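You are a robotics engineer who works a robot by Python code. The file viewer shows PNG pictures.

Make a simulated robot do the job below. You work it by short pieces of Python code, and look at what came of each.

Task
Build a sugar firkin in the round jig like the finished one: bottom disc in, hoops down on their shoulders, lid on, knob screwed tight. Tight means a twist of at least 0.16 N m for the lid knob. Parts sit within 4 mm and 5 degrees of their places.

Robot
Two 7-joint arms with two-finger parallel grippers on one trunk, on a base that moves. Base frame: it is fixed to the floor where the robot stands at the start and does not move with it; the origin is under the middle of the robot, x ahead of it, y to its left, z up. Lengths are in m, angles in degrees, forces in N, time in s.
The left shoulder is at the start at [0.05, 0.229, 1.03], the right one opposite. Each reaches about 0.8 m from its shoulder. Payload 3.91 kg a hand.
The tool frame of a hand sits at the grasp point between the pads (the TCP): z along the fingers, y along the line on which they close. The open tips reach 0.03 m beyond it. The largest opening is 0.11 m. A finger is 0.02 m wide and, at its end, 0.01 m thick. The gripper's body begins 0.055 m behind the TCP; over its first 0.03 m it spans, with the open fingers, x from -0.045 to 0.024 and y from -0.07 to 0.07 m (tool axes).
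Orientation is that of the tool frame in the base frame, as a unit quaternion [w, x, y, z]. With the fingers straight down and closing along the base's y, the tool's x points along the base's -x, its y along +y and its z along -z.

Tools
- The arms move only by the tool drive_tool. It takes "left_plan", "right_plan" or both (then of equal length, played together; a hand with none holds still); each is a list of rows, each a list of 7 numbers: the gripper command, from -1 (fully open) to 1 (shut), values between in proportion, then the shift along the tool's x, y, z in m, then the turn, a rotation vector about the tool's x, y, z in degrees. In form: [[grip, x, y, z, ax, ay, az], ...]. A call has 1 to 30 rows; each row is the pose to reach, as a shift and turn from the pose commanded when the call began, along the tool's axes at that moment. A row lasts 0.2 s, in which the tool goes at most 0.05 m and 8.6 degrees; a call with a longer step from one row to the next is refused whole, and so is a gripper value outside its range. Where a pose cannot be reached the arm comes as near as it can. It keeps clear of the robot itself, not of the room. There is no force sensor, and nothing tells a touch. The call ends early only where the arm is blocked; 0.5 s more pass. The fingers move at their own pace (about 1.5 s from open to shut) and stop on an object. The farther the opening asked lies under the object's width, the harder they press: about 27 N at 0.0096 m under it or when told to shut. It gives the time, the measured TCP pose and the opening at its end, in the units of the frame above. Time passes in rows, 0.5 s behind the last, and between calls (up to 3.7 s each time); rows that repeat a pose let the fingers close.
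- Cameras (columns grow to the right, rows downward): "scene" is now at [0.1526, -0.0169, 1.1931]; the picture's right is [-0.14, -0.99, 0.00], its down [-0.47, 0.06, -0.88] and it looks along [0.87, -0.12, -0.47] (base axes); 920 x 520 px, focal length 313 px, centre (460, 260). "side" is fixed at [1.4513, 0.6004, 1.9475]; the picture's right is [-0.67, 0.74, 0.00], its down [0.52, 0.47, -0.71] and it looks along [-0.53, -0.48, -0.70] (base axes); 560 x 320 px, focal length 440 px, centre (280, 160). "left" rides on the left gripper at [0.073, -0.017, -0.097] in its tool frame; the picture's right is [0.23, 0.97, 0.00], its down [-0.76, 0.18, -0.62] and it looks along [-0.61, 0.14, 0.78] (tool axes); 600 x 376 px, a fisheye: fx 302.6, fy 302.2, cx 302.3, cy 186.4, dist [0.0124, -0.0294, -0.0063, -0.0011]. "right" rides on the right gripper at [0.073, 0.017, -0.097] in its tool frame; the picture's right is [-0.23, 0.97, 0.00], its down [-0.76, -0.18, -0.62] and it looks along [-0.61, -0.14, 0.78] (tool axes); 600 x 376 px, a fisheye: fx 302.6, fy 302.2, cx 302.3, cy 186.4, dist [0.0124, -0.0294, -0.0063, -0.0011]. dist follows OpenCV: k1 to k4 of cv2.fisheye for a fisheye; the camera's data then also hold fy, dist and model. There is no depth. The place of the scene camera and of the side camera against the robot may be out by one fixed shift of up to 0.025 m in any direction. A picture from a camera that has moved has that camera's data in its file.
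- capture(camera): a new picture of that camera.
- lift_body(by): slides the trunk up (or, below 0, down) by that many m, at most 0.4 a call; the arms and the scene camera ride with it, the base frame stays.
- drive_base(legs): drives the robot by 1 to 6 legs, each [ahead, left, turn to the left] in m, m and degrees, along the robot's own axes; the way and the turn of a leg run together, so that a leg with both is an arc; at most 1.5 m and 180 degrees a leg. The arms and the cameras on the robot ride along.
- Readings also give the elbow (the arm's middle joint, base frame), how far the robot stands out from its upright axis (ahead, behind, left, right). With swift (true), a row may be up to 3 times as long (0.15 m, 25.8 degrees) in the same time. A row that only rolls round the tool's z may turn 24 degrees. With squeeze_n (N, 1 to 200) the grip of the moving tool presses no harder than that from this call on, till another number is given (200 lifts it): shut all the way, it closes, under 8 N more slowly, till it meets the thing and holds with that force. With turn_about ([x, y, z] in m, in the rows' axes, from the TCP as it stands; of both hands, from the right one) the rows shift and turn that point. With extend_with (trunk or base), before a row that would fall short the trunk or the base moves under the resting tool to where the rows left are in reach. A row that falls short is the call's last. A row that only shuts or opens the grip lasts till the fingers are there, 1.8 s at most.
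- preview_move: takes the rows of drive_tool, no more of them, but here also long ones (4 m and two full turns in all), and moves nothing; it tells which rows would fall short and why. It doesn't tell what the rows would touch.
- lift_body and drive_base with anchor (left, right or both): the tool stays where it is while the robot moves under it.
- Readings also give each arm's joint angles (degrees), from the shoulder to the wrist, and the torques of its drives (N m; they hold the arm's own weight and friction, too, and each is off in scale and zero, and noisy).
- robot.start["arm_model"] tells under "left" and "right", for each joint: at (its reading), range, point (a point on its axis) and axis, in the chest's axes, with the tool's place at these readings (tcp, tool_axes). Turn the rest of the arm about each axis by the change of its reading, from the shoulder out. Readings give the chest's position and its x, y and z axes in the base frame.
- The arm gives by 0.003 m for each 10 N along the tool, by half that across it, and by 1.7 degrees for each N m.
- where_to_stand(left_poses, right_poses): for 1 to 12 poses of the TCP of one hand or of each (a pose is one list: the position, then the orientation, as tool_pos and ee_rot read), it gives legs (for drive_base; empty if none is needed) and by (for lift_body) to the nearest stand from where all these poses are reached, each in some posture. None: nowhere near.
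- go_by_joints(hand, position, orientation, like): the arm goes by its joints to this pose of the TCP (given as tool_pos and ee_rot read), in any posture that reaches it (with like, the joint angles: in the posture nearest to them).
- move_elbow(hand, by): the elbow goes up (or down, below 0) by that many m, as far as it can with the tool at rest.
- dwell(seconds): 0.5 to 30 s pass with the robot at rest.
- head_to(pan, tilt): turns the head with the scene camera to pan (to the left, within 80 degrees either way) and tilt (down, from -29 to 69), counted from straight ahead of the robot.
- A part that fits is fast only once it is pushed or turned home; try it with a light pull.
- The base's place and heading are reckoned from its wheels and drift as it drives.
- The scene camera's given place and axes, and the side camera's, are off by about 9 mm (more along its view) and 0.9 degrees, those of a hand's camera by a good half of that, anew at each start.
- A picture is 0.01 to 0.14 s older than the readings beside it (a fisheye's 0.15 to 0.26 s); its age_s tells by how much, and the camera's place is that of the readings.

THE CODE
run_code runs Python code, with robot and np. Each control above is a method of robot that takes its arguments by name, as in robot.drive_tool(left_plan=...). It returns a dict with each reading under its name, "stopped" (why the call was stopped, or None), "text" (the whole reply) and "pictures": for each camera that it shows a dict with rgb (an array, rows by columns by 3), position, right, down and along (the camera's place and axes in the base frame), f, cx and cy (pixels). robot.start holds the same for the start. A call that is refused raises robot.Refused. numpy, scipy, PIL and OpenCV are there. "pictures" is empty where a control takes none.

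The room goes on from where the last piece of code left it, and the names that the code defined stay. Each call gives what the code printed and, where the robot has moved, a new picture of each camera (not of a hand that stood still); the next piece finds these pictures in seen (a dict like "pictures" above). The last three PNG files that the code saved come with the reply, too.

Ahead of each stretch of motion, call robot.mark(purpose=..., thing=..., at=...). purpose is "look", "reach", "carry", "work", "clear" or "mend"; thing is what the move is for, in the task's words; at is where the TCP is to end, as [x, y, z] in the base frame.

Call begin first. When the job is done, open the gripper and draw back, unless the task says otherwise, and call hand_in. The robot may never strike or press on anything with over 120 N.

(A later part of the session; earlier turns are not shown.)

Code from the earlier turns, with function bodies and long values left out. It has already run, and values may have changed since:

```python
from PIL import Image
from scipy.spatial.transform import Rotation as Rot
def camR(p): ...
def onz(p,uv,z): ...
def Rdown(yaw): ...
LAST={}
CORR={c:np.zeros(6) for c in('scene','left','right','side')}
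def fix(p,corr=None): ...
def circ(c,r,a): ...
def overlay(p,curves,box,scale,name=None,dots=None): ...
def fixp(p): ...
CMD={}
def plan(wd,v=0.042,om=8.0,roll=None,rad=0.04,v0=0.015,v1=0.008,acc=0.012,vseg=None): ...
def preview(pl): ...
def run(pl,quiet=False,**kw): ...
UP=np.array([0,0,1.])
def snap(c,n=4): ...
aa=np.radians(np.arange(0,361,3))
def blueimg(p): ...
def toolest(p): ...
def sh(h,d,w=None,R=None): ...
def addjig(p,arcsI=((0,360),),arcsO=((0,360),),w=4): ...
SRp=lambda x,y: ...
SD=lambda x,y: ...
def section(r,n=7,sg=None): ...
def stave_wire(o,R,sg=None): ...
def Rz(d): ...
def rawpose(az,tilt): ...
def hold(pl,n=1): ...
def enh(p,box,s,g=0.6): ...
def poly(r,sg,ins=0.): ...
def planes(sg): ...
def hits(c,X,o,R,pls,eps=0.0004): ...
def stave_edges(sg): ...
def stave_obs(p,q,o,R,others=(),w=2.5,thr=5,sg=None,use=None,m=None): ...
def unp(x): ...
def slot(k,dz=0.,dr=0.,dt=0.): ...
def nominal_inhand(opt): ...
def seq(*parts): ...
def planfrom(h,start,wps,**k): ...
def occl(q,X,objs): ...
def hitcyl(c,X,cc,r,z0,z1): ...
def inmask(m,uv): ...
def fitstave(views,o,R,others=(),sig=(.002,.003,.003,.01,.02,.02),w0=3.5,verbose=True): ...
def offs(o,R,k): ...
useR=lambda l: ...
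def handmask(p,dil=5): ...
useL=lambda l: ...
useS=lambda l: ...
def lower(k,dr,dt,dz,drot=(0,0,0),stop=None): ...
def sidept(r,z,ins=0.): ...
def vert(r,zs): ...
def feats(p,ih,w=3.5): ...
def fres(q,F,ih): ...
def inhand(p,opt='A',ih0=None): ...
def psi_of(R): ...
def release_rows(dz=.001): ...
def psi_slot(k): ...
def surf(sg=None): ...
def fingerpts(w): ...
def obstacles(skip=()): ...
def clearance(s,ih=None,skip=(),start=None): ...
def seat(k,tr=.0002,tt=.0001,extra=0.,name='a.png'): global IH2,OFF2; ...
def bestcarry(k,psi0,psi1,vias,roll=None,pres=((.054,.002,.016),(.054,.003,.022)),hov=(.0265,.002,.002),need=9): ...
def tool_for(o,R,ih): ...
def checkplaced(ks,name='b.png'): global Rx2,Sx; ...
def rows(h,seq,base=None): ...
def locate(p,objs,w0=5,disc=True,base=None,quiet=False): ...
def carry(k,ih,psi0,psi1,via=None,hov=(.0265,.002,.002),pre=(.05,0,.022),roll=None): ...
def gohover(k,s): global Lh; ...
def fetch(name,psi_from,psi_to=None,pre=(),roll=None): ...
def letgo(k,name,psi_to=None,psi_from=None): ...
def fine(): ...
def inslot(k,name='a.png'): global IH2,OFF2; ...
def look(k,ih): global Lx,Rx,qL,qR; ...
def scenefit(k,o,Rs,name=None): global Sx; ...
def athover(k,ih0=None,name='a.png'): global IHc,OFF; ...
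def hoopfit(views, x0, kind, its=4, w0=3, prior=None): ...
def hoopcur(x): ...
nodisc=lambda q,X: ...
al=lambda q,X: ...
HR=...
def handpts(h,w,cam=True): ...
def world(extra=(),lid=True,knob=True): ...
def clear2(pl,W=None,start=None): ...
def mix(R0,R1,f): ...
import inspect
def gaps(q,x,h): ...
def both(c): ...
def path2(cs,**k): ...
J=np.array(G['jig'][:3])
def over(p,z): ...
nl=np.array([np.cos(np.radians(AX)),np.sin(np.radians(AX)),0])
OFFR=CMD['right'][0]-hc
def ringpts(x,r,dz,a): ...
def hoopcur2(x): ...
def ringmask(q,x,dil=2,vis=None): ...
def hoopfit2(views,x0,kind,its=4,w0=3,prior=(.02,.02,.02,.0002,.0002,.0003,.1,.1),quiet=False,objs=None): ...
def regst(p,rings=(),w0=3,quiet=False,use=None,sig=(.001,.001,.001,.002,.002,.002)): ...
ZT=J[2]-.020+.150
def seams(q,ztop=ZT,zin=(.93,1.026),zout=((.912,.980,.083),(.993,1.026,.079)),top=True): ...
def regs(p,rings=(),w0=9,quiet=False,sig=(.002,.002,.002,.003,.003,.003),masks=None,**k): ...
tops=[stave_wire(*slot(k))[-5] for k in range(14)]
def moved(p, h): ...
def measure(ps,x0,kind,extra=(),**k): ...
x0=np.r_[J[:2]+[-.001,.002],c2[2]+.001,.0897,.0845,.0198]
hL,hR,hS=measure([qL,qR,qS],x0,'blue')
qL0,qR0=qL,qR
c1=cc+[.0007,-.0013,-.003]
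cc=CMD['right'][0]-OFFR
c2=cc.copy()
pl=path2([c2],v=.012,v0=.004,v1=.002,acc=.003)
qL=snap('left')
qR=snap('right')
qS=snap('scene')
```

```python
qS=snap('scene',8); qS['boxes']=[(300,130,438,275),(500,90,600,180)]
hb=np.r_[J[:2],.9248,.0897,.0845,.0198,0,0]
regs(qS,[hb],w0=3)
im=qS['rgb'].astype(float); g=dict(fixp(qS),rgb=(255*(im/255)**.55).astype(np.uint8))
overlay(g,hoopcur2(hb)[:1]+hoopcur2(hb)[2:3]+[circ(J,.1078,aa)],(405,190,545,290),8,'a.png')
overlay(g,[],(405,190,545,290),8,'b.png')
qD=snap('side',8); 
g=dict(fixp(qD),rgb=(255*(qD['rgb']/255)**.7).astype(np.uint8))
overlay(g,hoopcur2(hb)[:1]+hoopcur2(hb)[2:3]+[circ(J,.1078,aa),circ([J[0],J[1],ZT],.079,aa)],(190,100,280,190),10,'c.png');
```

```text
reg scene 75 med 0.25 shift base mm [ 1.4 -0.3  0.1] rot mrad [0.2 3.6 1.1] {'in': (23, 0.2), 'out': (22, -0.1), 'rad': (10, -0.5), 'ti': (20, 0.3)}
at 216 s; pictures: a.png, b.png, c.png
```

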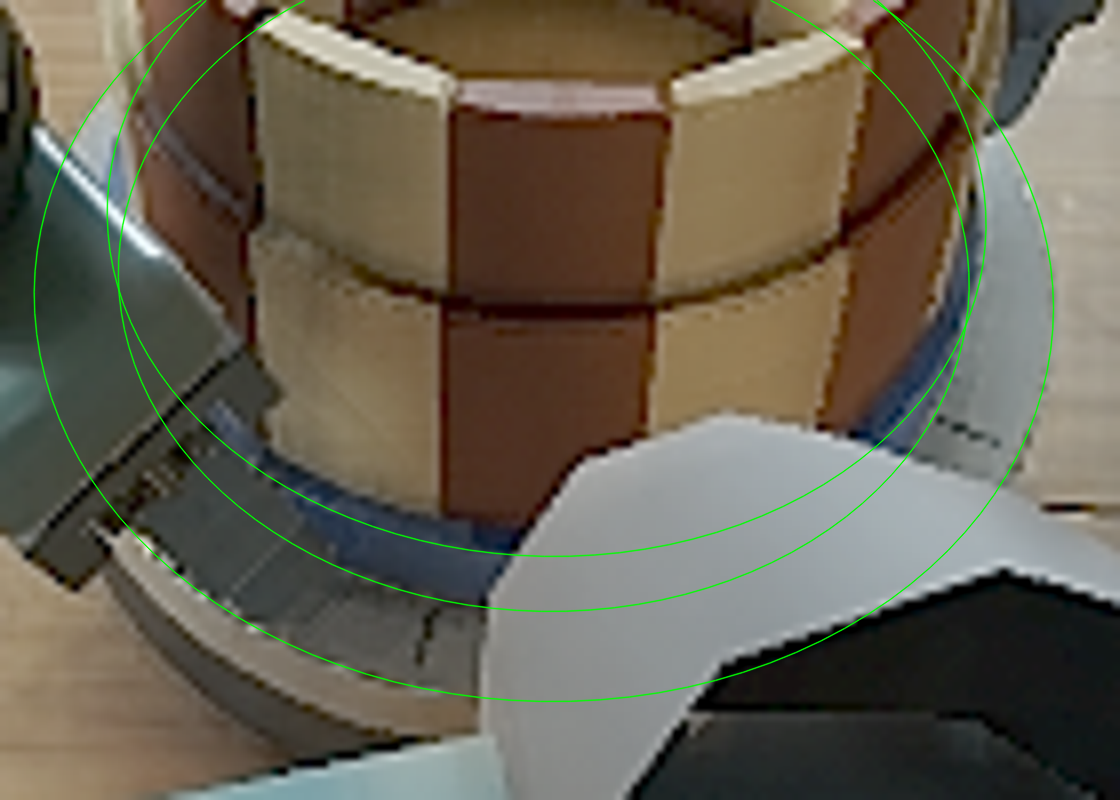

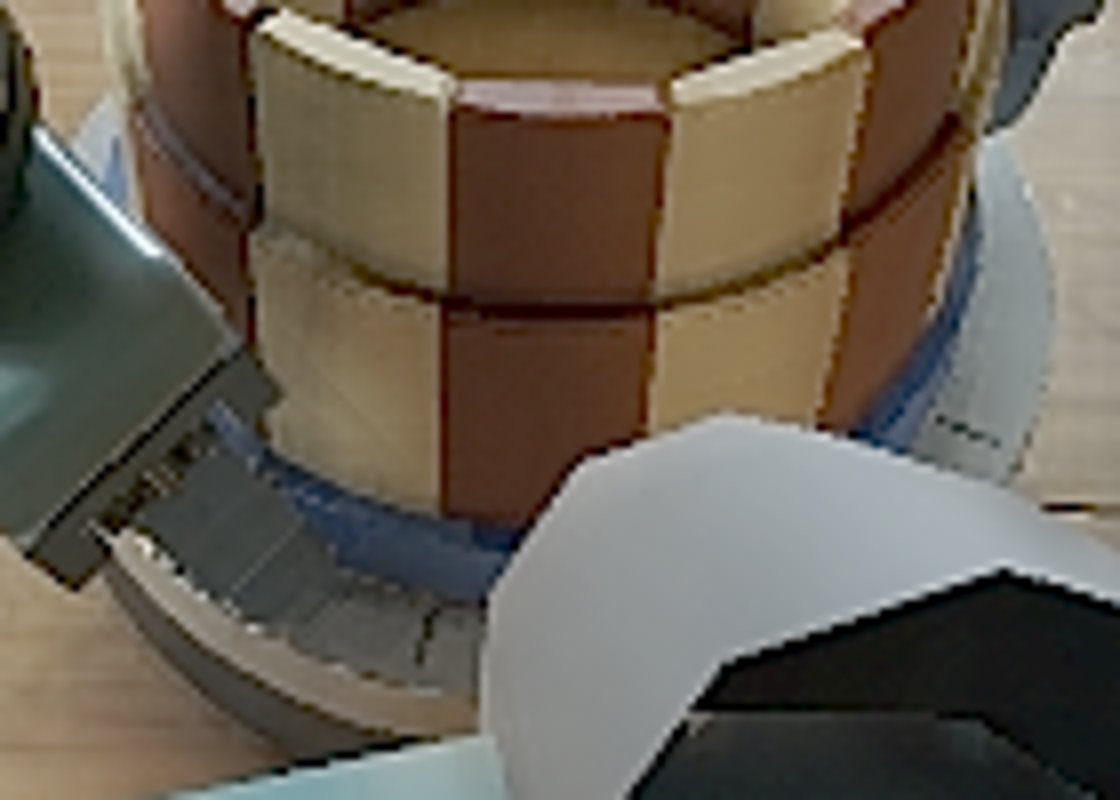

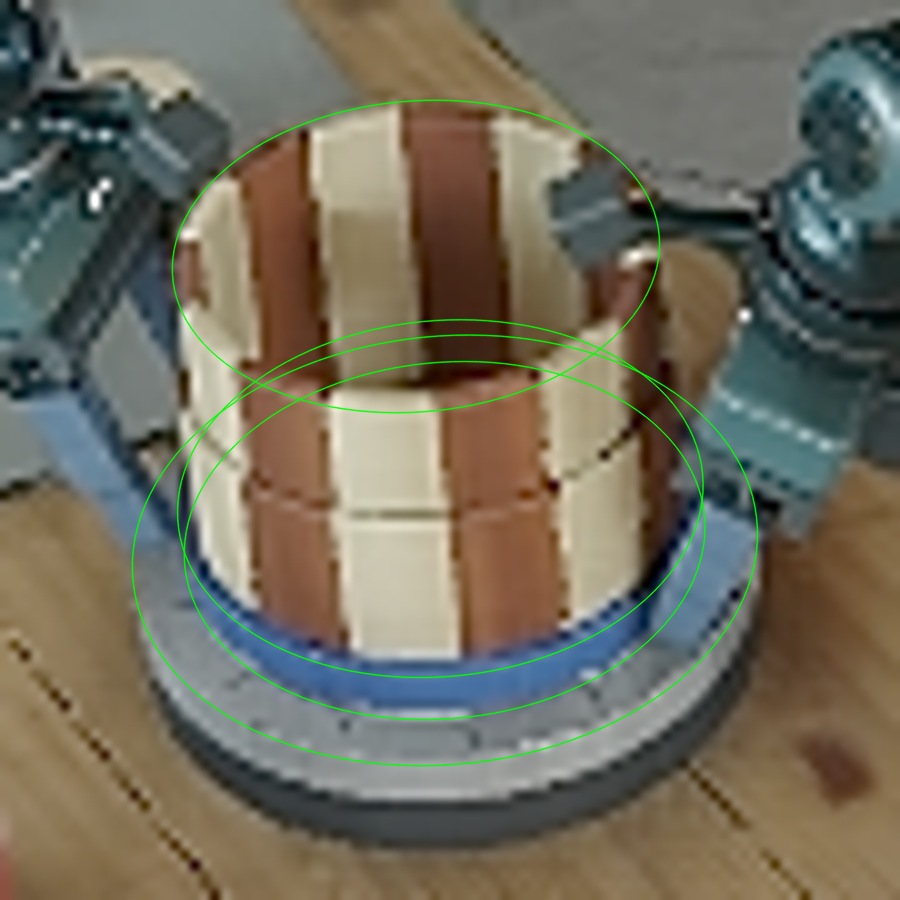

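```python
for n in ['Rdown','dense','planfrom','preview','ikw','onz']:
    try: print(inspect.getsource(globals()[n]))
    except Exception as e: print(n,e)
q=fixp(qS); print(onz(q,np.array([[213,204],[353,209.]]),.885),HR)
print({h:[(j['range']) for j in robot.start['arm_model'][h]['joints']] if 'joints' in robot.start['arm_model'][h] else robot.start['arm_model'][h].keys() for h in('left','right')})
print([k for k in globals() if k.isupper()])
overlay(fixp(LOGS) if 'LOGS' in globals() else q,hoopcur(HR),(190,120,390,240),5,'a.png');
```

```text
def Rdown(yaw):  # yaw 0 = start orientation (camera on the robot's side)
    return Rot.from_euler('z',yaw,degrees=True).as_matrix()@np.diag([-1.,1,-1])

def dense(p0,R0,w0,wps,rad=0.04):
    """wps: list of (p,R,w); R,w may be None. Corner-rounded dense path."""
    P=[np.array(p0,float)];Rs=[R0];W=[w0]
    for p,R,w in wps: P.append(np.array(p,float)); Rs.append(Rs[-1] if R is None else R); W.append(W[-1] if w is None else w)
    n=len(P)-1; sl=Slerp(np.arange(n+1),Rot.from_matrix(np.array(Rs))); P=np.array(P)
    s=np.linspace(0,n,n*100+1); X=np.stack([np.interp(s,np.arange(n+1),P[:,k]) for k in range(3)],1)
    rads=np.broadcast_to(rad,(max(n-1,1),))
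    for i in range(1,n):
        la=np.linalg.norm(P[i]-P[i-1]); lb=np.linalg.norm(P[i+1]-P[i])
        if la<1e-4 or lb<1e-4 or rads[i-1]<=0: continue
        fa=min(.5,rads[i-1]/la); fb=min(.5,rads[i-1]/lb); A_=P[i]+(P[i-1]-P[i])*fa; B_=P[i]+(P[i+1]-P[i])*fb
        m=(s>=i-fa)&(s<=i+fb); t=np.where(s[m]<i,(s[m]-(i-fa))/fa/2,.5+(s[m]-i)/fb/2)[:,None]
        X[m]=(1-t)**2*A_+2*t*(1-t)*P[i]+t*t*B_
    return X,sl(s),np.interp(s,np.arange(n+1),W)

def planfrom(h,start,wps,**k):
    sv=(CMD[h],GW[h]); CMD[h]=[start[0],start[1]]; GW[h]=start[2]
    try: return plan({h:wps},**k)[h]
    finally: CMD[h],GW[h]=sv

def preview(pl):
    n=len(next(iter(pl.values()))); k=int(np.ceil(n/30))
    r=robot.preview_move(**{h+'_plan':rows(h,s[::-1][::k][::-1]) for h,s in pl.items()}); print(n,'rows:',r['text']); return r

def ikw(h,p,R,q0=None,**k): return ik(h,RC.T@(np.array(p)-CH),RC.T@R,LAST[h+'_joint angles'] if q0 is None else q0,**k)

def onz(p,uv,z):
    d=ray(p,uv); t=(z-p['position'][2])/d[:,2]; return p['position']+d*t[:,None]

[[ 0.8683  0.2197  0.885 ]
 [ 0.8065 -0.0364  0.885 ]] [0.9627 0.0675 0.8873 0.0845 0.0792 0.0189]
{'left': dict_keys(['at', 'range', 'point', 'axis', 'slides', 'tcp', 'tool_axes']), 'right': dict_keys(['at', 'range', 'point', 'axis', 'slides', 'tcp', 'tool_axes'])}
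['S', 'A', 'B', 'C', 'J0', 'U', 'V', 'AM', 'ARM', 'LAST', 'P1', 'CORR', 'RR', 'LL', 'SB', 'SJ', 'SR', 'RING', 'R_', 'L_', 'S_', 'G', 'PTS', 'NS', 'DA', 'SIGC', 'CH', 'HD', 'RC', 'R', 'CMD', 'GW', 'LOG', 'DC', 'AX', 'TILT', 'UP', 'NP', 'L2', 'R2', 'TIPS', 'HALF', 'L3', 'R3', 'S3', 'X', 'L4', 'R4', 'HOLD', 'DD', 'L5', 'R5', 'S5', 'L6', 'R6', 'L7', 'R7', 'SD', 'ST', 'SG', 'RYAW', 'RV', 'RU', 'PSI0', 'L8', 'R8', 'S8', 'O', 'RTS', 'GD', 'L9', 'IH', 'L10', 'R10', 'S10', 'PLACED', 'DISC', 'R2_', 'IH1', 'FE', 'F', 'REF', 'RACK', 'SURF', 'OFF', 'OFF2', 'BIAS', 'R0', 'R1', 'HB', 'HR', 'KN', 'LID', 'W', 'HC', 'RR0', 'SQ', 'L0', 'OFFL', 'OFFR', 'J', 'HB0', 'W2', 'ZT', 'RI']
at 216 s; pictures: a.png
```

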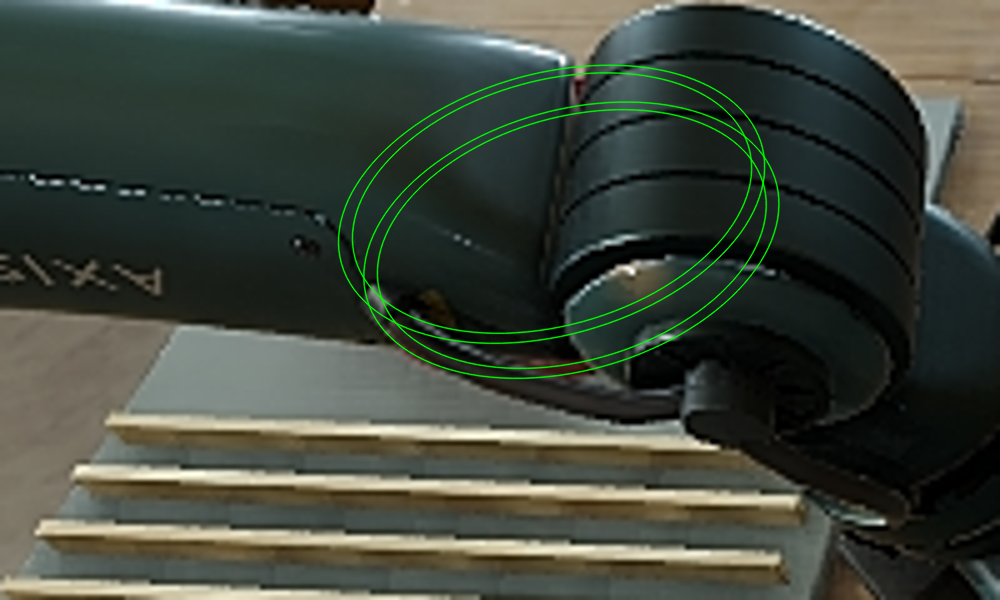

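```python
print({h:robot.start['arm_model'][h]['range'] for h in('left','right')})
def azv(a): return np.array([np.cos(np.radians(a)),np.sin(np.radians(a)),0])
PAZ=160; RW=.0822; DEP=.009
pR=HR[:3]+RW*azv(PAZ)+(.03-DEP)*UP; RRd=Rdown(PAZ-90)
press=path2([CMD['right'][0]-OFFR-.0035*UP],v=.002,v0=.002,v1=.002)
sv={h:list(CMD[h]) for h in CMD}
for h in CMD: CMD[h]=[press[h][-1][0].copy(),CMD[h][1]]
rel=plan({'left':[sh('left',nl*.014)],'right':[sh('right',-nl*.014)]},v=.006,v0=.003,v1=.008,acc=.004)
for h in CMD: CMD[h]=[rel[h][-1][0].copy(),CMD[h][1]]
# right: draw back and up, looking at the firkin
tilt=62; az=290; n=azv(az); z=-n*np.sin(np.radians(tilt))-UP*np.cos(np.radians(tilt)); xo=n*np.cos(np.radians(tilt))-UP*np.sin(np.radians(tilt)); Robs=np.c_[-xo,np.cross(z,-xo),z]
pobs=np.r_[J[:2],1.03]+n*.215
R_=CMD['right'][1]; L_=CMD['left'][1]
wr=[(CMD['right'][0]-nl*.03+.025*UP,mix(R_,Robs,.1),None),((CMD['right'][0]-nl*.03+.025*UP+pobs)/2,mix(R_,Robs,.55),None),(pobs,Robs,None)]
wl=[(CMD['left'][0]+nl*.035+.03*UP,mix(L_,RRd,.1),None),(pR+[-.02,-.02,.075],mix(L_,RRd,.93),.032),(pR+.032*UP,RRd,.03)]
go=plan({'left':wl,'right':wr},v0=.012,rad=.05)
for h in CMD: CMD[h]=sv[h]
pl={h:press[h]+rel[h]+go[h] for h in go}
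preview(pl); c=clear2(pl)
# later poses of the left hand
for paz in(120,135,150,165):
    p=np.r_[J[:2],1.065]+RW*azv(paz); r=planfrom('left',pl['left'][-1],[(pR,None,None),(pR+.17*UP,None,None),(p,Rdown(paz-90),None)],v=.049,v0=.049,v1=.049,rad=0)
    print(paz,end=' '); preview({'left':pl['left'][::2]+r})
```

```text
{'left': [[-66.0, 170.0], [-23.0, 147.0], [-147.0, 147.0], [2.0, 144.0], [-164.0, 164.0], [-115.0, 115.0], [-172.0, 172.0]], 'right': [[-66.0, 170.0], [-23.0, 147.0], [-147.0, 147.0], [2.0, 144.0], [-164.0, 164.0], [-115.0, 115.0], [-172.0, 172.0]]}
17 rows: every row is in reach
left [  2   3   6   7   9  24  46  53  65  84 109 134 158 162 162 163 164]
right [  1   2   3   5   7  19  39  44  48  52  57  61  66  76  92 102 107]
between [ 75  75  82  93 103 129 172 194 218 244 273 305 336 358 374 386 392]
120 20 rows: every row is in reach
135 21 rows: every row is in reach
150 21 rows: every row is in reach
165 22 rows: every row is in reach
at 216 s; pictures: scene, side
```

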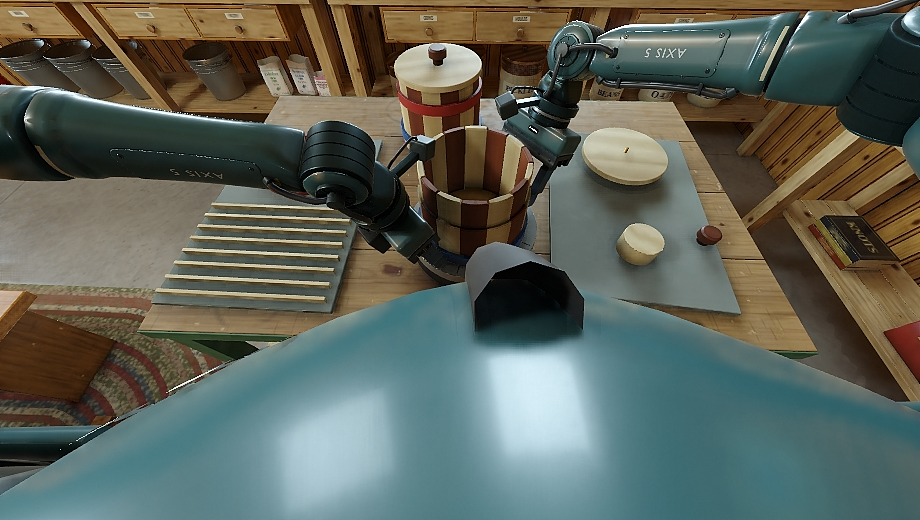

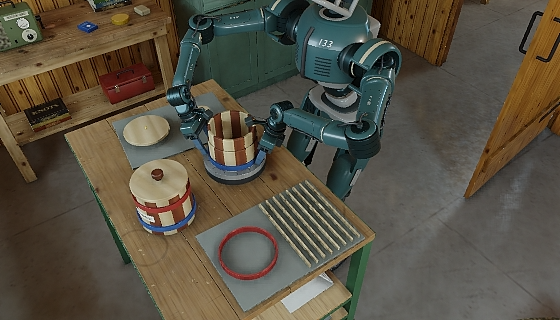

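```python
robot.mark(purpose='work',thing='blue hoop',at=[float(x) for x in press['right'][-1][0]])
run(press); print(LAST['left_joint torques'],LAST['right_joint torques'])
robot.mark(purpose='reach',thing='red hoop',at=[float(x) for x in pR])
run(hold({h:rel[h]+go[h] for h in go},1))
qL=snap('left');qR=snap('right');qS=snap('scene',6)
```

```text
left t 216.5 pos [ 0.6726 -0.151   0.9389] err mm [-2.3  2.2 -0.8] rot [1.11 0.55 0.38] w 0.0601 q [  88   39 -105  124 -114   60   39]
right t 216.5 pos [ 0.7704 -0.3313  0.9414] err mm [ 3.4 -5.   3. ] rot [-0.89 -0.49 -0.05] w 0.0599 q [  90   26 -107   74  -63   72  -87]
[11.53, -1.73, 9.39, 0.23, -1.48, -2.37, -0.14] [12.64, -6.31, 8.19, 4.62, 2.9, -0.57, 0.13]
left t 220.0 pos [0.8854 0.0978 0.9403] err mm [-0.1  2.2 -0. ] rot [-0.09 -0.07 -0.11] w 0.031 q [  91   47 -106   71  -84   75  -77]
right t 220.0 pos [ 0.796  -0.4425  1.0308] err mm [1.1 1.4 0.8] rot [ 0.04 -0.01 -0.06] w 0.0591 q [  81   24  -90   26  -34  110 -112]
snap left 162 cam-tool vs cmd mm [-0.5  1.   1.1] deg [-0.01 -0.03 -0.08] spread [0. 0. 0.]
snap right 163 cam-tool vs cmd mm [ 0.4 -0.2  0.1] deg [ 0.06 -0.05 -0.01] spread [0. 0. 0.]
at 220 s; pictures: scene, right, left, side
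```

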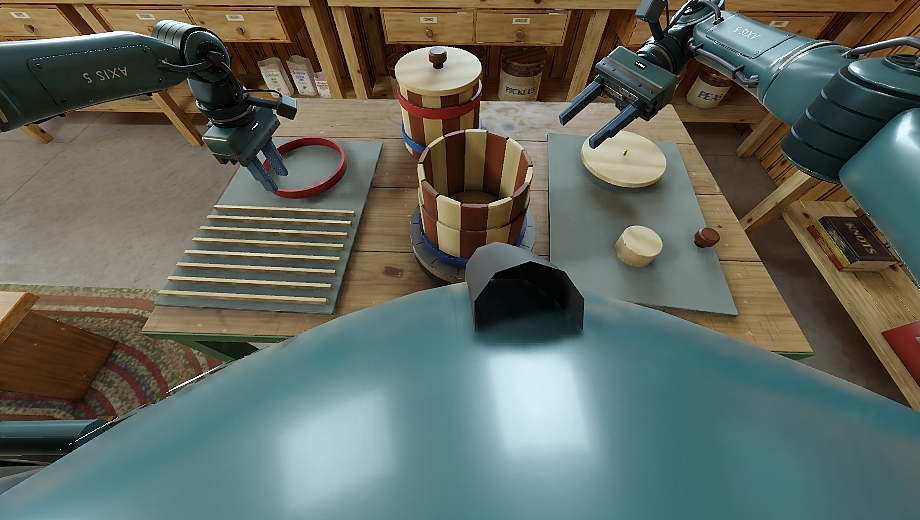

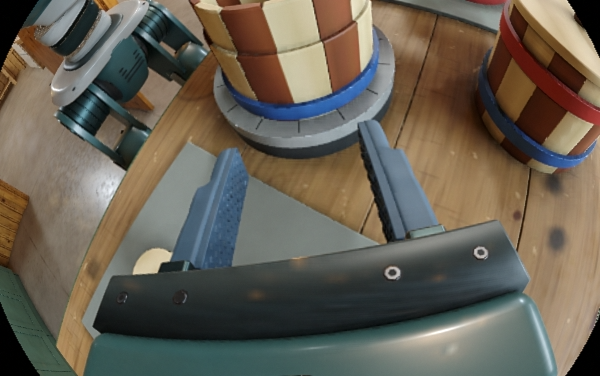

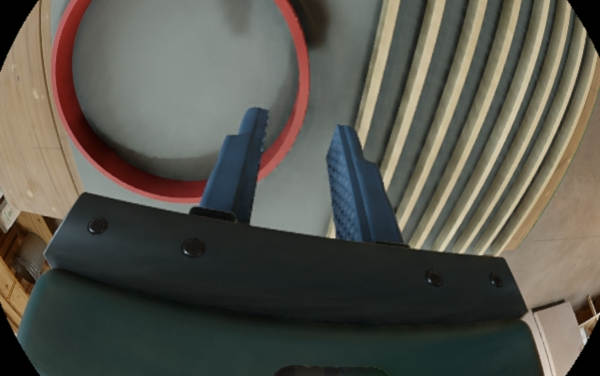

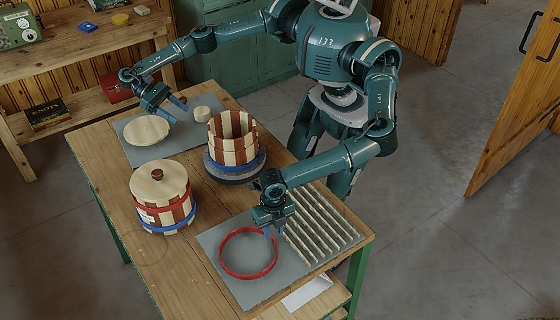

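```python
qR=snap('right',8)
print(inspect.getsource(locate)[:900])
regs(qR,[hb],w0=4)
print('dp regs',qR['dp'])
cur=[circ(J,.1078,aa),circ(J,.088,aa)]+hoopcur2(hb)
overlay(fixp(qR),cur,(190,0,410,160),5,'a.png',qR['dots'])
overlay(fixp(qR),[],(190,0,410,160),5,'b.png')
xr=hoopfit2([qL],HR,'red',w0=7,prior=(.02,.02,.001,.003,.003,.002,.005,.005)); print(xr)
qS['boxes']=[(200,90,290,200)]
xr2=hoopfit2([qL,qS],xr,'red',w0=4,prior=(.02,.02,.01,.003,.003,.002,.005,.005)); print(xr2)
overlay(fixp(qL),hoopcur2(xr),(40,0,340,220),4,'c.png');
```

```text
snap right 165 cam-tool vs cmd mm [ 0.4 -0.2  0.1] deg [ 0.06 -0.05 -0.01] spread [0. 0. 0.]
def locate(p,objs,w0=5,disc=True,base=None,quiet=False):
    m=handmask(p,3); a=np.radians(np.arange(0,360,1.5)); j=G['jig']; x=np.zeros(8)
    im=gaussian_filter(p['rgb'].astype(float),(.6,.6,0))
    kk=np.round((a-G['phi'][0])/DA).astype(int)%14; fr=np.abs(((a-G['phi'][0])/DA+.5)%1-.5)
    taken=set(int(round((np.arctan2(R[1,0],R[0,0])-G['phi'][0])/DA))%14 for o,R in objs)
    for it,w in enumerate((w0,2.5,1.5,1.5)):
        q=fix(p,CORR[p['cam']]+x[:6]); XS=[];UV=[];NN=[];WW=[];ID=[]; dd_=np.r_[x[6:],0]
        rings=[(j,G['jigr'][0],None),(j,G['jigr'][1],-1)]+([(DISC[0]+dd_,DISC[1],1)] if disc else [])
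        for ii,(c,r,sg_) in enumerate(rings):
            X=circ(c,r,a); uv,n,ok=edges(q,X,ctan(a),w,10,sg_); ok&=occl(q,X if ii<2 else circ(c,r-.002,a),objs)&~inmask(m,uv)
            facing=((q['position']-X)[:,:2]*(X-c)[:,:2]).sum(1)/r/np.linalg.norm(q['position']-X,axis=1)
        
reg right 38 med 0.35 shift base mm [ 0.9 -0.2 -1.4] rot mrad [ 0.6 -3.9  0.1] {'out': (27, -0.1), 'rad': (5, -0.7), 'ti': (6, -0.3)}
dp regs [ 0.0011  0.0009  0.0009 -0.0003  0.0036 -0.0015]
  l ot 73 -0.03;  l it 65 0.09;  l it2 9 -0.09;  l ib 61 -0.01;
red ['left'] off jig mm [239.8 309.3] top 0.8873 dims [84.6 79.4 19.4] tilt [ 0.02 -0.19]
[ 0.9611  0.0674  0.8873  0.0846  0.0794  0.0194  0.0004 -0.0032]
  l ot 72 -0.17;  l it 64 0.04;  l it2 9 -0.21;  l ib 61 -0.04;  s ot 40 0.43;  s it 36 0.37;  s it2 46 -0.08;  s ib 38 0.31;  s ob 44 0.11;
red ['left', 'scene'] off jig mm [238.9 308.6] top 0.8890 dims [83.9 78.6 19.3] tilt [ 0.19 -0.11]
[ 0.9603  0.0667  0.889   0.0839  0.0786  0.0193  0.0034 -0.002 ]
at 220 s; pictures: a.png, b.png, c.png
```

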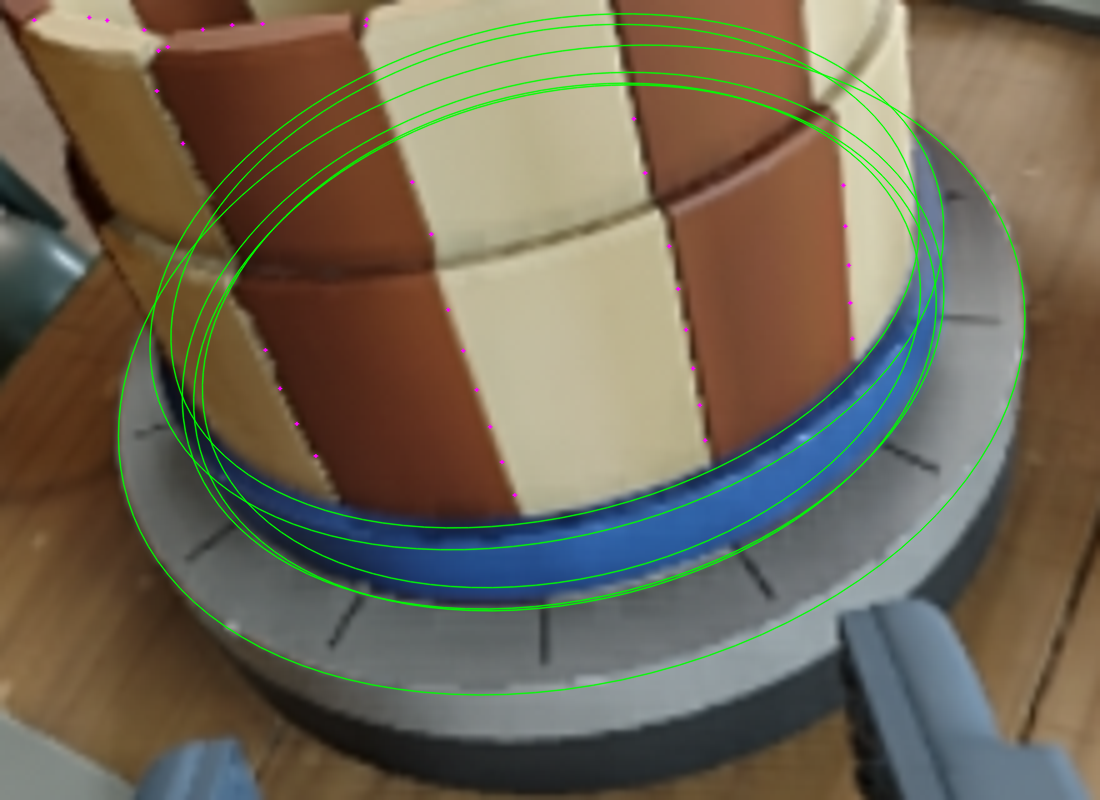

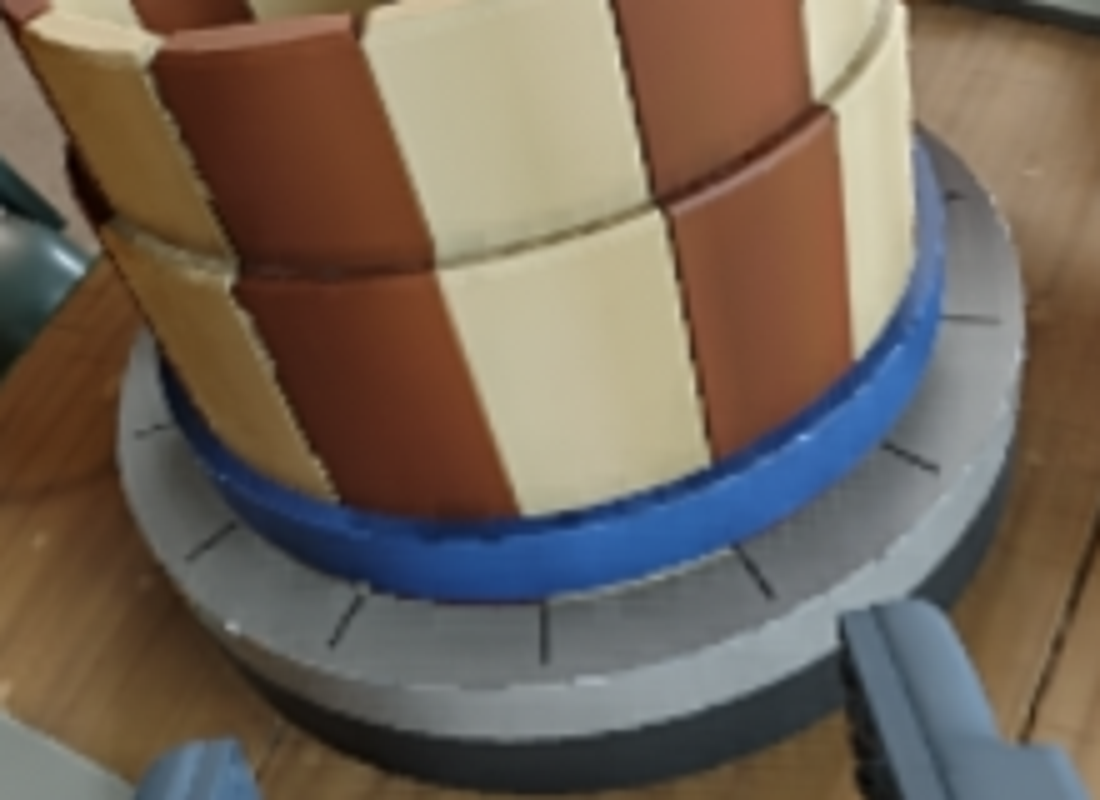

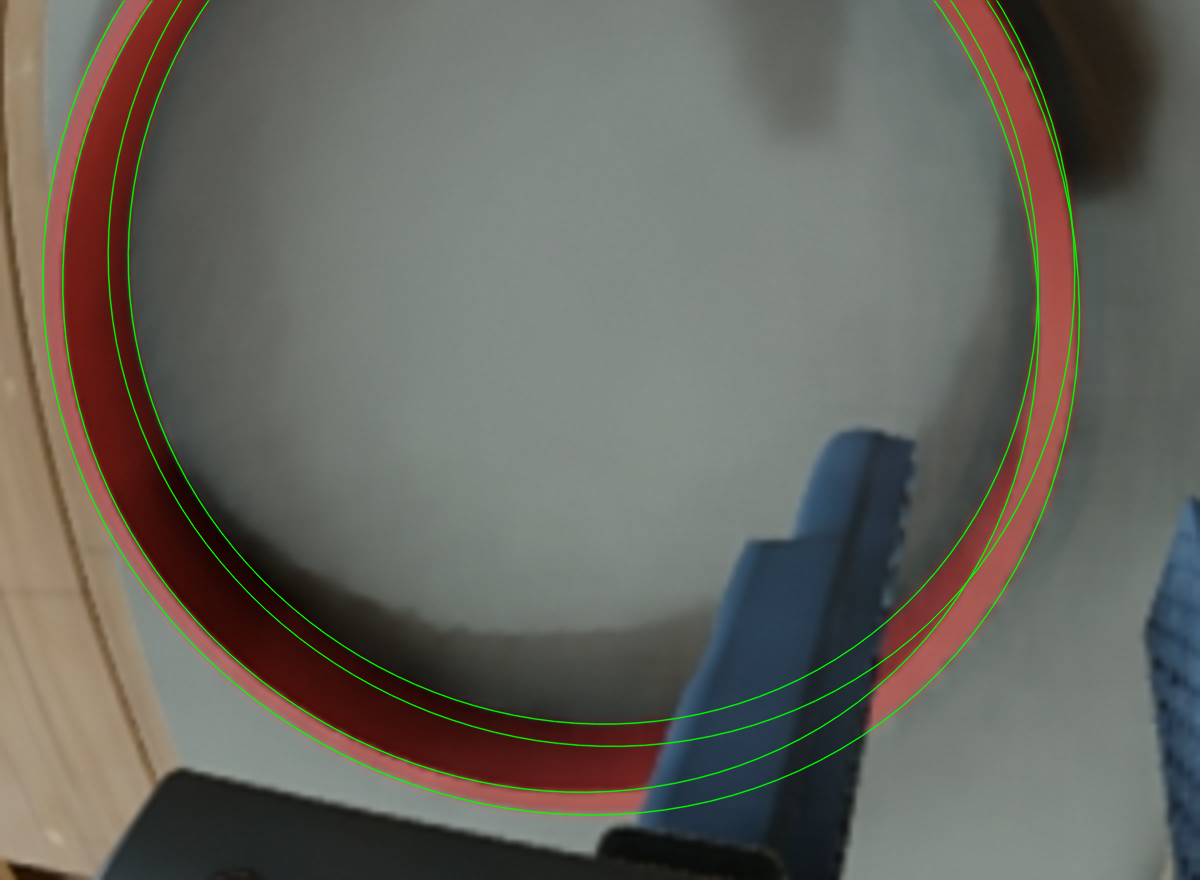

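```python
HRD=[.0857,.0805,.0198]
xr=hoopfit2([qL],np.r_[xr[:3]-[0,0,.002],HRD],'red',w0=3,prior=(.02,.02,.02,.0001,.0001,.0003,.005,.005)); print(xr)
t,Rt=toolest(qL); RW=.0829
tgt=xr[:3]+RW*azv(PAZ)+(.03-DEP)*UP; d=tgt-t; print('shift',d)
pg=CMD['left'][0]+d
dn=plan({'left':[(pg+.012*UP,None,.024),(pg,None,.02)]},v=.014,v0=.008,v1=.005,rad=.006)
dn['left']+=[(pg,RRd,0.)]
robot.mark(purpose='reach',thing='red hoop',at=[float(x) for x in pg])
run(dn)
qL1=snap('left')
x1=hoopfit2([qL1],xr,'red',w0=4,prior=(.02,.02,.02,.0001,.0001,.0003,.1,.1)); t,Rt=toolest(qL1); print('centre in tool',Rt.T@(x1[:3]-t))
```

```text
l ot 73 -0.01;  l it 65 0.05;  l it2 9 -0.1;  l ib 61 0.0;
red ['left'] off jig mm [240.9 309.9] top 0.8853 dims [85.7 80.5 19.7] tilt [ 0.01 -0.21]
[ 0.9623  0.068   0.8853  0.0857  0.0805  0.0197  0.0002 -0.0036]
shift [-0.0006 -0.0002 -0.0351]
left t 221.6 pos [0.884  0.0966 0.9068] err mm [-0.8  1.2  1.6] rot [ 0.    0.   -0.11] w 0.004 q [  87   45 -107   69  -85   72  -77]
snap left 166 cam-tool vs cmd mm [-1.1 -0.6 -0.8] deg [-0.03 -0.05 -0.05] spread [0. 0. 0.]
  l ot 38 -0.03;  l it 35 0.05;  l it2 11 0.01;  l ib 41 -0.01;
red ['left'] off jig mm [240.5 309.4] top 0.8844 dims [85.7 80.5 19.8] tilt [-0.1   0.17]
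centre in tool [-0.0011 -0.0827  0.0202]
at 222 s; pictures: scene, left, side
```

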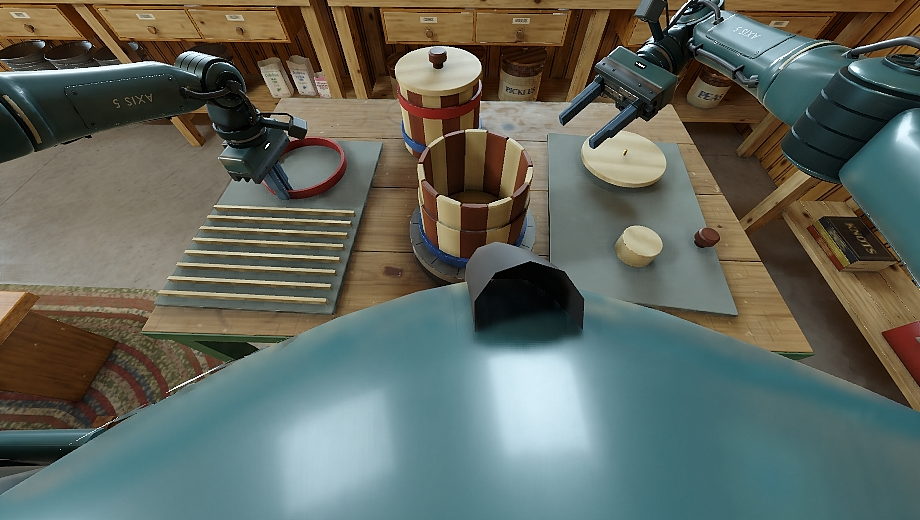

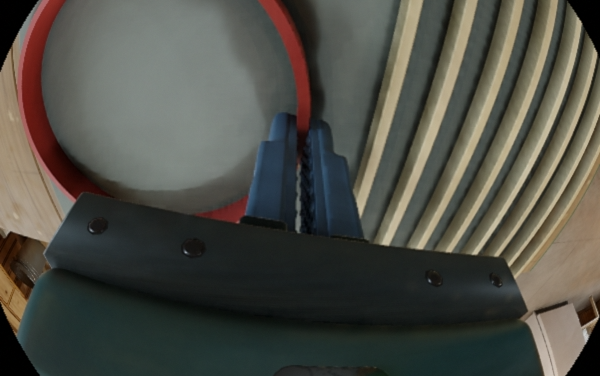

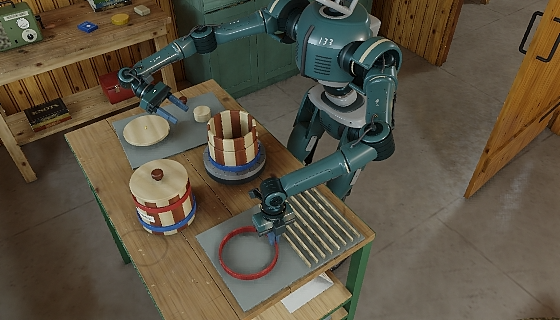

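```python
print(LAST['text'][:1500])
robot.mark(purpose='carry',thing='red hoop',at=[float(x) for x in np.r_[J[:2],1.063]+RW*azv(135)])
pl=plan({'left':[sh('left',[0,0,.06])]},v=.025,v0=.006,v1=.012,acc=.008)
run(hold(pl,1),squeeze_n=200)
qL2=snap('left'); qS=snap('scene')
x2=x1.copy(); x2[2]+=.06
x2=hoopfit2([qL2],x2,'red',w0=6,prior=(.02,.02,.02,.0001,.0001,.0003,.1,.1)); t,Rt=toolest(qL2); print('centre in tool',Rt.T@(x2[:3]-t))
overlay(fixp(qL2),hoopcur2(x2),(0,0,340,240),3,'c.png');
```

```text
time_s: 221.6
left_tool_pos: [0.884, 0.0966, 0.9068]
left_ee_rot: [0.0, -0.573, 0.82, 0.0]
left_width: 0.004
left_joint angles: [86.8, 45.4, -106.7, 69.0, -85.2, 71.5, -77.4]
left_joint torques: [14.59, 1.14, 6.87, 0.36, 0.03, -0.04, -0.11]
left_elbow: [0.6342, 0.2349, 1.1888]
right_tool_pos: [0.7961, -0.4426, 1.0305]
right_ee_rot: [-0.421, 0.493, 0.702, 0.296]
right_width: 0.0591
right_joint angles: [81.3, 24.5, -89.9, 26.4, -34.3, 109.5, -111.6]
right_joint torques: [16.7, 0.51, 4.14, 1.11, 0.91, 0.24, 0.08]
right_elbow: [0.5598, -0.5431, 1.1633]
left joints allow a turn about the tool's z of: [90.0, -250.0]
trunk travel left (down, up): [-0.428, 0.075]
robot x, y, heading: [0.2849, -0.1521, -9.4]
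stands out: [0.683, 0.295, 0.502, 0.405]
chest position: [0.2859, -0.1508, 1.2086]
chest axes: [[0.9862, -0.1654, 0.0], [0.1654, 0.9862, 0.0], [0.0, 0.0, 1.0]]
head pan, tilt: [0.0, 58.0]
left t 222.8 pos [0.8837 0.0952 0.9656] err mm [-1.1 -0.2  0.4] rot [ 0.03  0.16 -0.11] w 0.0041 q [  93   48 -105   73  -84   78  -76]
snap left 167 cam-tool vs cmd mm [-0.7  1.4 -0.6] deg [ 0.17  0.06 -0.05] spread [0. 0. 0.]
  l ot 38 -0.02;  l it 35 0.03;  l it2 11 -0.02;  l ib 41 0.01;
red ['left'] off jig mm [241.1 311.6] top 0.9440 dims [85.7 80.6 19.7] tilt [0.27 0.2 ]
centre in tool [-0.0014 -0.0829  0.0205]
at 223 s; pictures: scene, left, side, c.png
```

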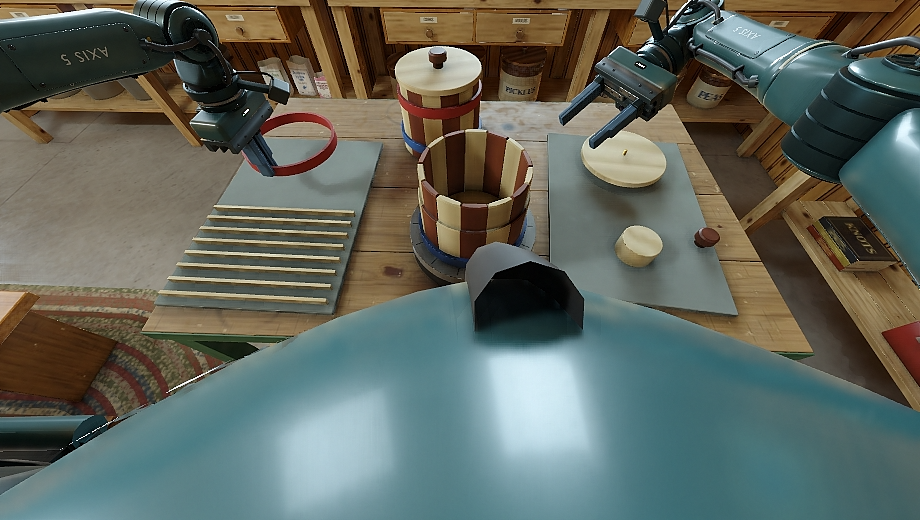

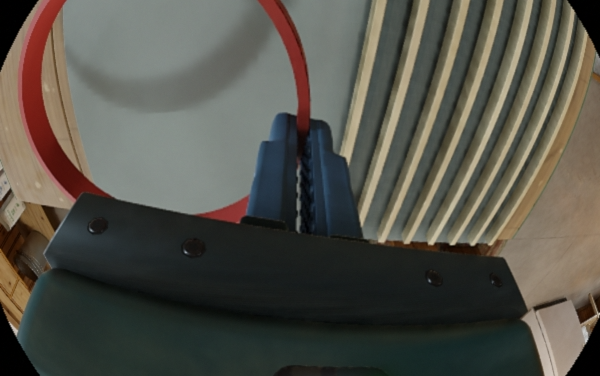

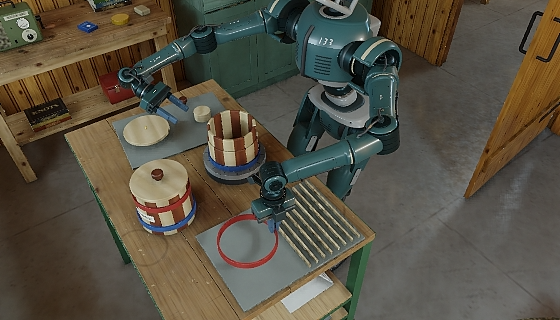

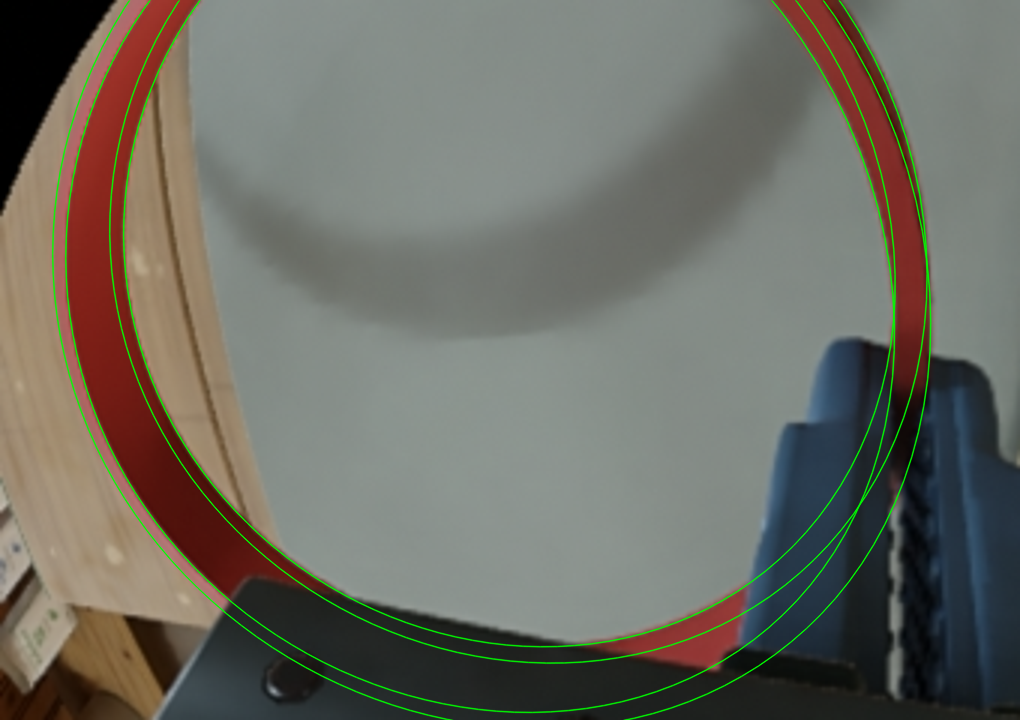

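```python
cin=np.array([-.0014,-.0829,.0205]); PZ=135; Rp=Rdown(PZ-90)
def redtcp(c): return np.array(c)-Rp@cin
pe=redtcp(np.r_[J[:2],ZT+.010+.0198])+[-.0005,.002,0]
p0=CMD['left'][0]
w1=np.array([p0[0]-.03,p0[1]-.04,pe[2]+.012])
pl=plan({'left':[(w1,mix(RRd,Rp,.25),None),(pe+[.008,.010,.012],Rp,None),(pe,Rp,None)]},v=.034,v0=.008,v1=.004,acc=.008,rad=(.07,.012))
print(len(pl['left'])); preview(pl); clear2(pl)
Wd=world()
print('hoop',[int(Wd.query(circ(p+R@cin-.0198*UP,.083,aa))[0].min()*1e3) for p,R,w in pl['left']])
run(hold(pl,2))
qL=snap('left');qR=snap('right');qS=snap('scene',6)
```

```text
16
16 rows: every row is in reach
left [167 170 178 189 187 184 175 144 114  85  60  41  33  32  26  20]
hoop [131, 126, 118, 108, 94, 78, 64, 56, 35, 22, 22, 22, 22, 21, 15, 10]
left t 226.4 pos [ 0.6601 -0.1831  1.0819] err mm [-1.1 -0.8 -0.3] rot [0.27 0.24 0.28] w 0.0041 q [107  22 -97 109 -74  85 -40]
snap left 169 cam-tool vs cmd mm [ 0.2 -1.1 -1.1] deg [0.21 0.3  0.21] spread [0. 0. 0.]
snap right 170 cam-tool vs cmd mm [ 0.3 -0.3 -0.1] deg [-0.03 -0.02  0.01] spread [0. 0. 0.]
at 226 s; pictures: scene, left, side
```

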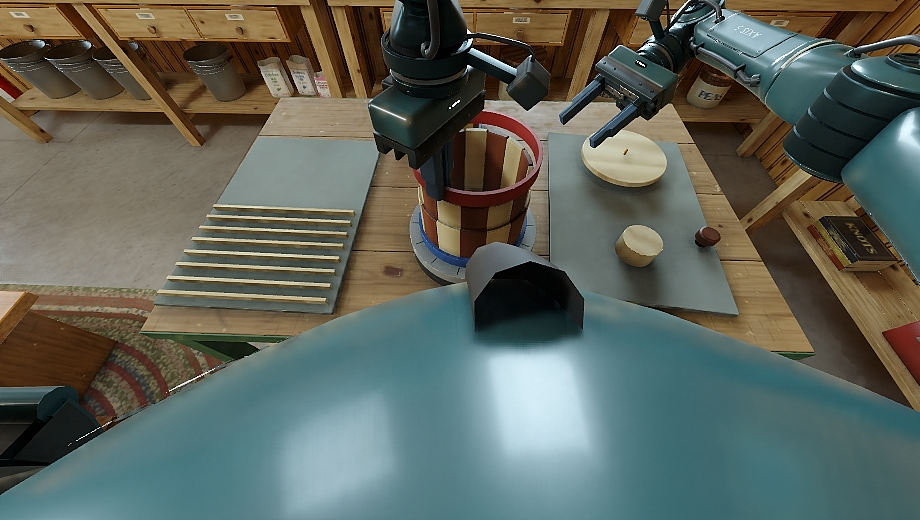

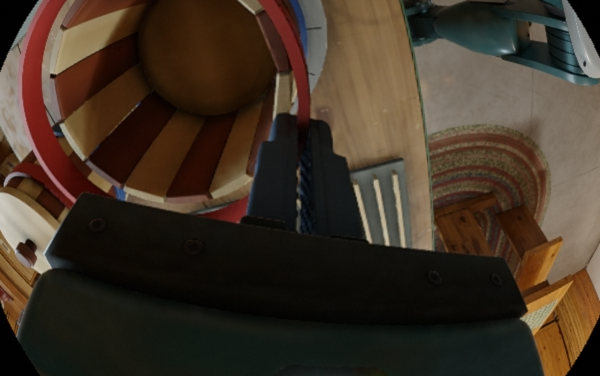

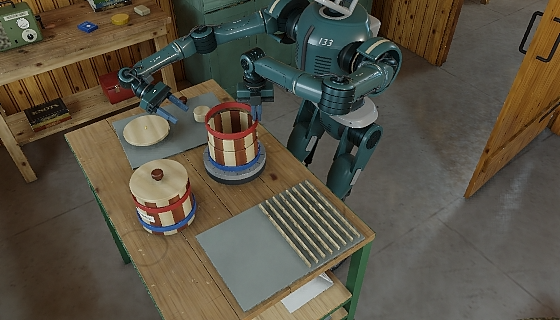

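```python
def carryover(p0,h,p1):  # same pose relative to the camera
    q0=fixp(p0); q1=fixp(p1); M=camR(q1)@camR(q0).T; h=h.copy()
    h[:3]=q1['position']+M@(h[:3]-q0['position']); n=M@Rot.from_rotvec([*h[6:],0]).as_matrix()[:,2]; h[6:]=[-n[1],n[0]]; return h
def gam(q,g=.6): return dict(q,rgb=(255*(q['rgb']/255)**g).astype(np.uint8))
qL.pop('dp',None); qL=snap('left',8)
h=carryover(qL2,x2,qL); print(h)
hf=hoopfit2([qL],h,'red',w0=2,prior=(.002,.002,.002,.0001,.0001,.0001,.01,.01))
g=gam(qL); regs(g,[h],w0=7); qL['dp']=g['dp']; hL=carryover(qL2,x2,qL); print('left off',(hL[:2]-J[:2])*1e3,hL[2],np.degrees(hL[6:]))
overlay(fixp(g),tops+hoopcur2(hL),(0,0,340,240),3.5,'a.png',g['dots'])
qS['boxes']=[(360,0,490,170),(415,160,455,205),(490,40,555,112)]
hS=hoopfit2([qS],hL,'red',w0=3,prior=(.02,.02,.02,.0001,.0001,.0001,.01,.01)); regs(qS,[hS],w0=3); hS=moved(qS,hS); print('scene off',(hS[:2]-J[:2])*1e3,hS[2],np.degrees(hS[6:]))
overlay(fixp(qS),tops+hoopcur2(hS),(400,95,560,290),5,'b.png',qS['dots']);
```

```text
snap left 172 cam-tool vs cmd mm [ 0.2 -1.1 -1.1] deg [0.21 0.3  0.21] spread [0. 0. 0.]
[ 0.7211 -0.2407  1.0601  0.0857  0.0806  0.0197  0.0061  0.0067]
  l ot 34 0.02;  l it 35 0.0;  l it2 11 -0.01;  l ib 41 -0.03;
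red ['left'] off jig mm [-0.2  1.2] top 1.0602 dims [85.7 80.6 19.8] tilt [0.37 0.59]
reg left 129 med 0.30 shift base mm [-0.3 -0.1 -1.5] rot mrad [ 1.1  0.7 -1.8] {'in': (74, 0.0), 'rad': (13, -0.5), 'ti': (42, 0.1)}
left off [-0.6343  1.0673] 1.0585291520963949 [0.4128 0.4214]
  s ot 15 -0.11;  s it 30 -0.02;  s it2 35 -0.1;  s ib 32 0.08;  s ob 32 0.06;
red ['scene'] off jig mm [-0.6  0.1] top 1.0602 dims [85.7 80.3 19.7] tilt [0.51 0.48]
reg scene 67 med 0.16 shift base mm [-0.5  0.  -1.4] rot mrad [-3.5  1.4  5.2] {'in': (19, -0.0), 'out': (33, -0.0), 'rad': (4, 0.7), 'ti': (11, 0.2)}
scene off [-1.1192  0.8998] 1.058693142442344 [0.3041 0.5671]
at 226 s; pictures: a.png, b.png
```

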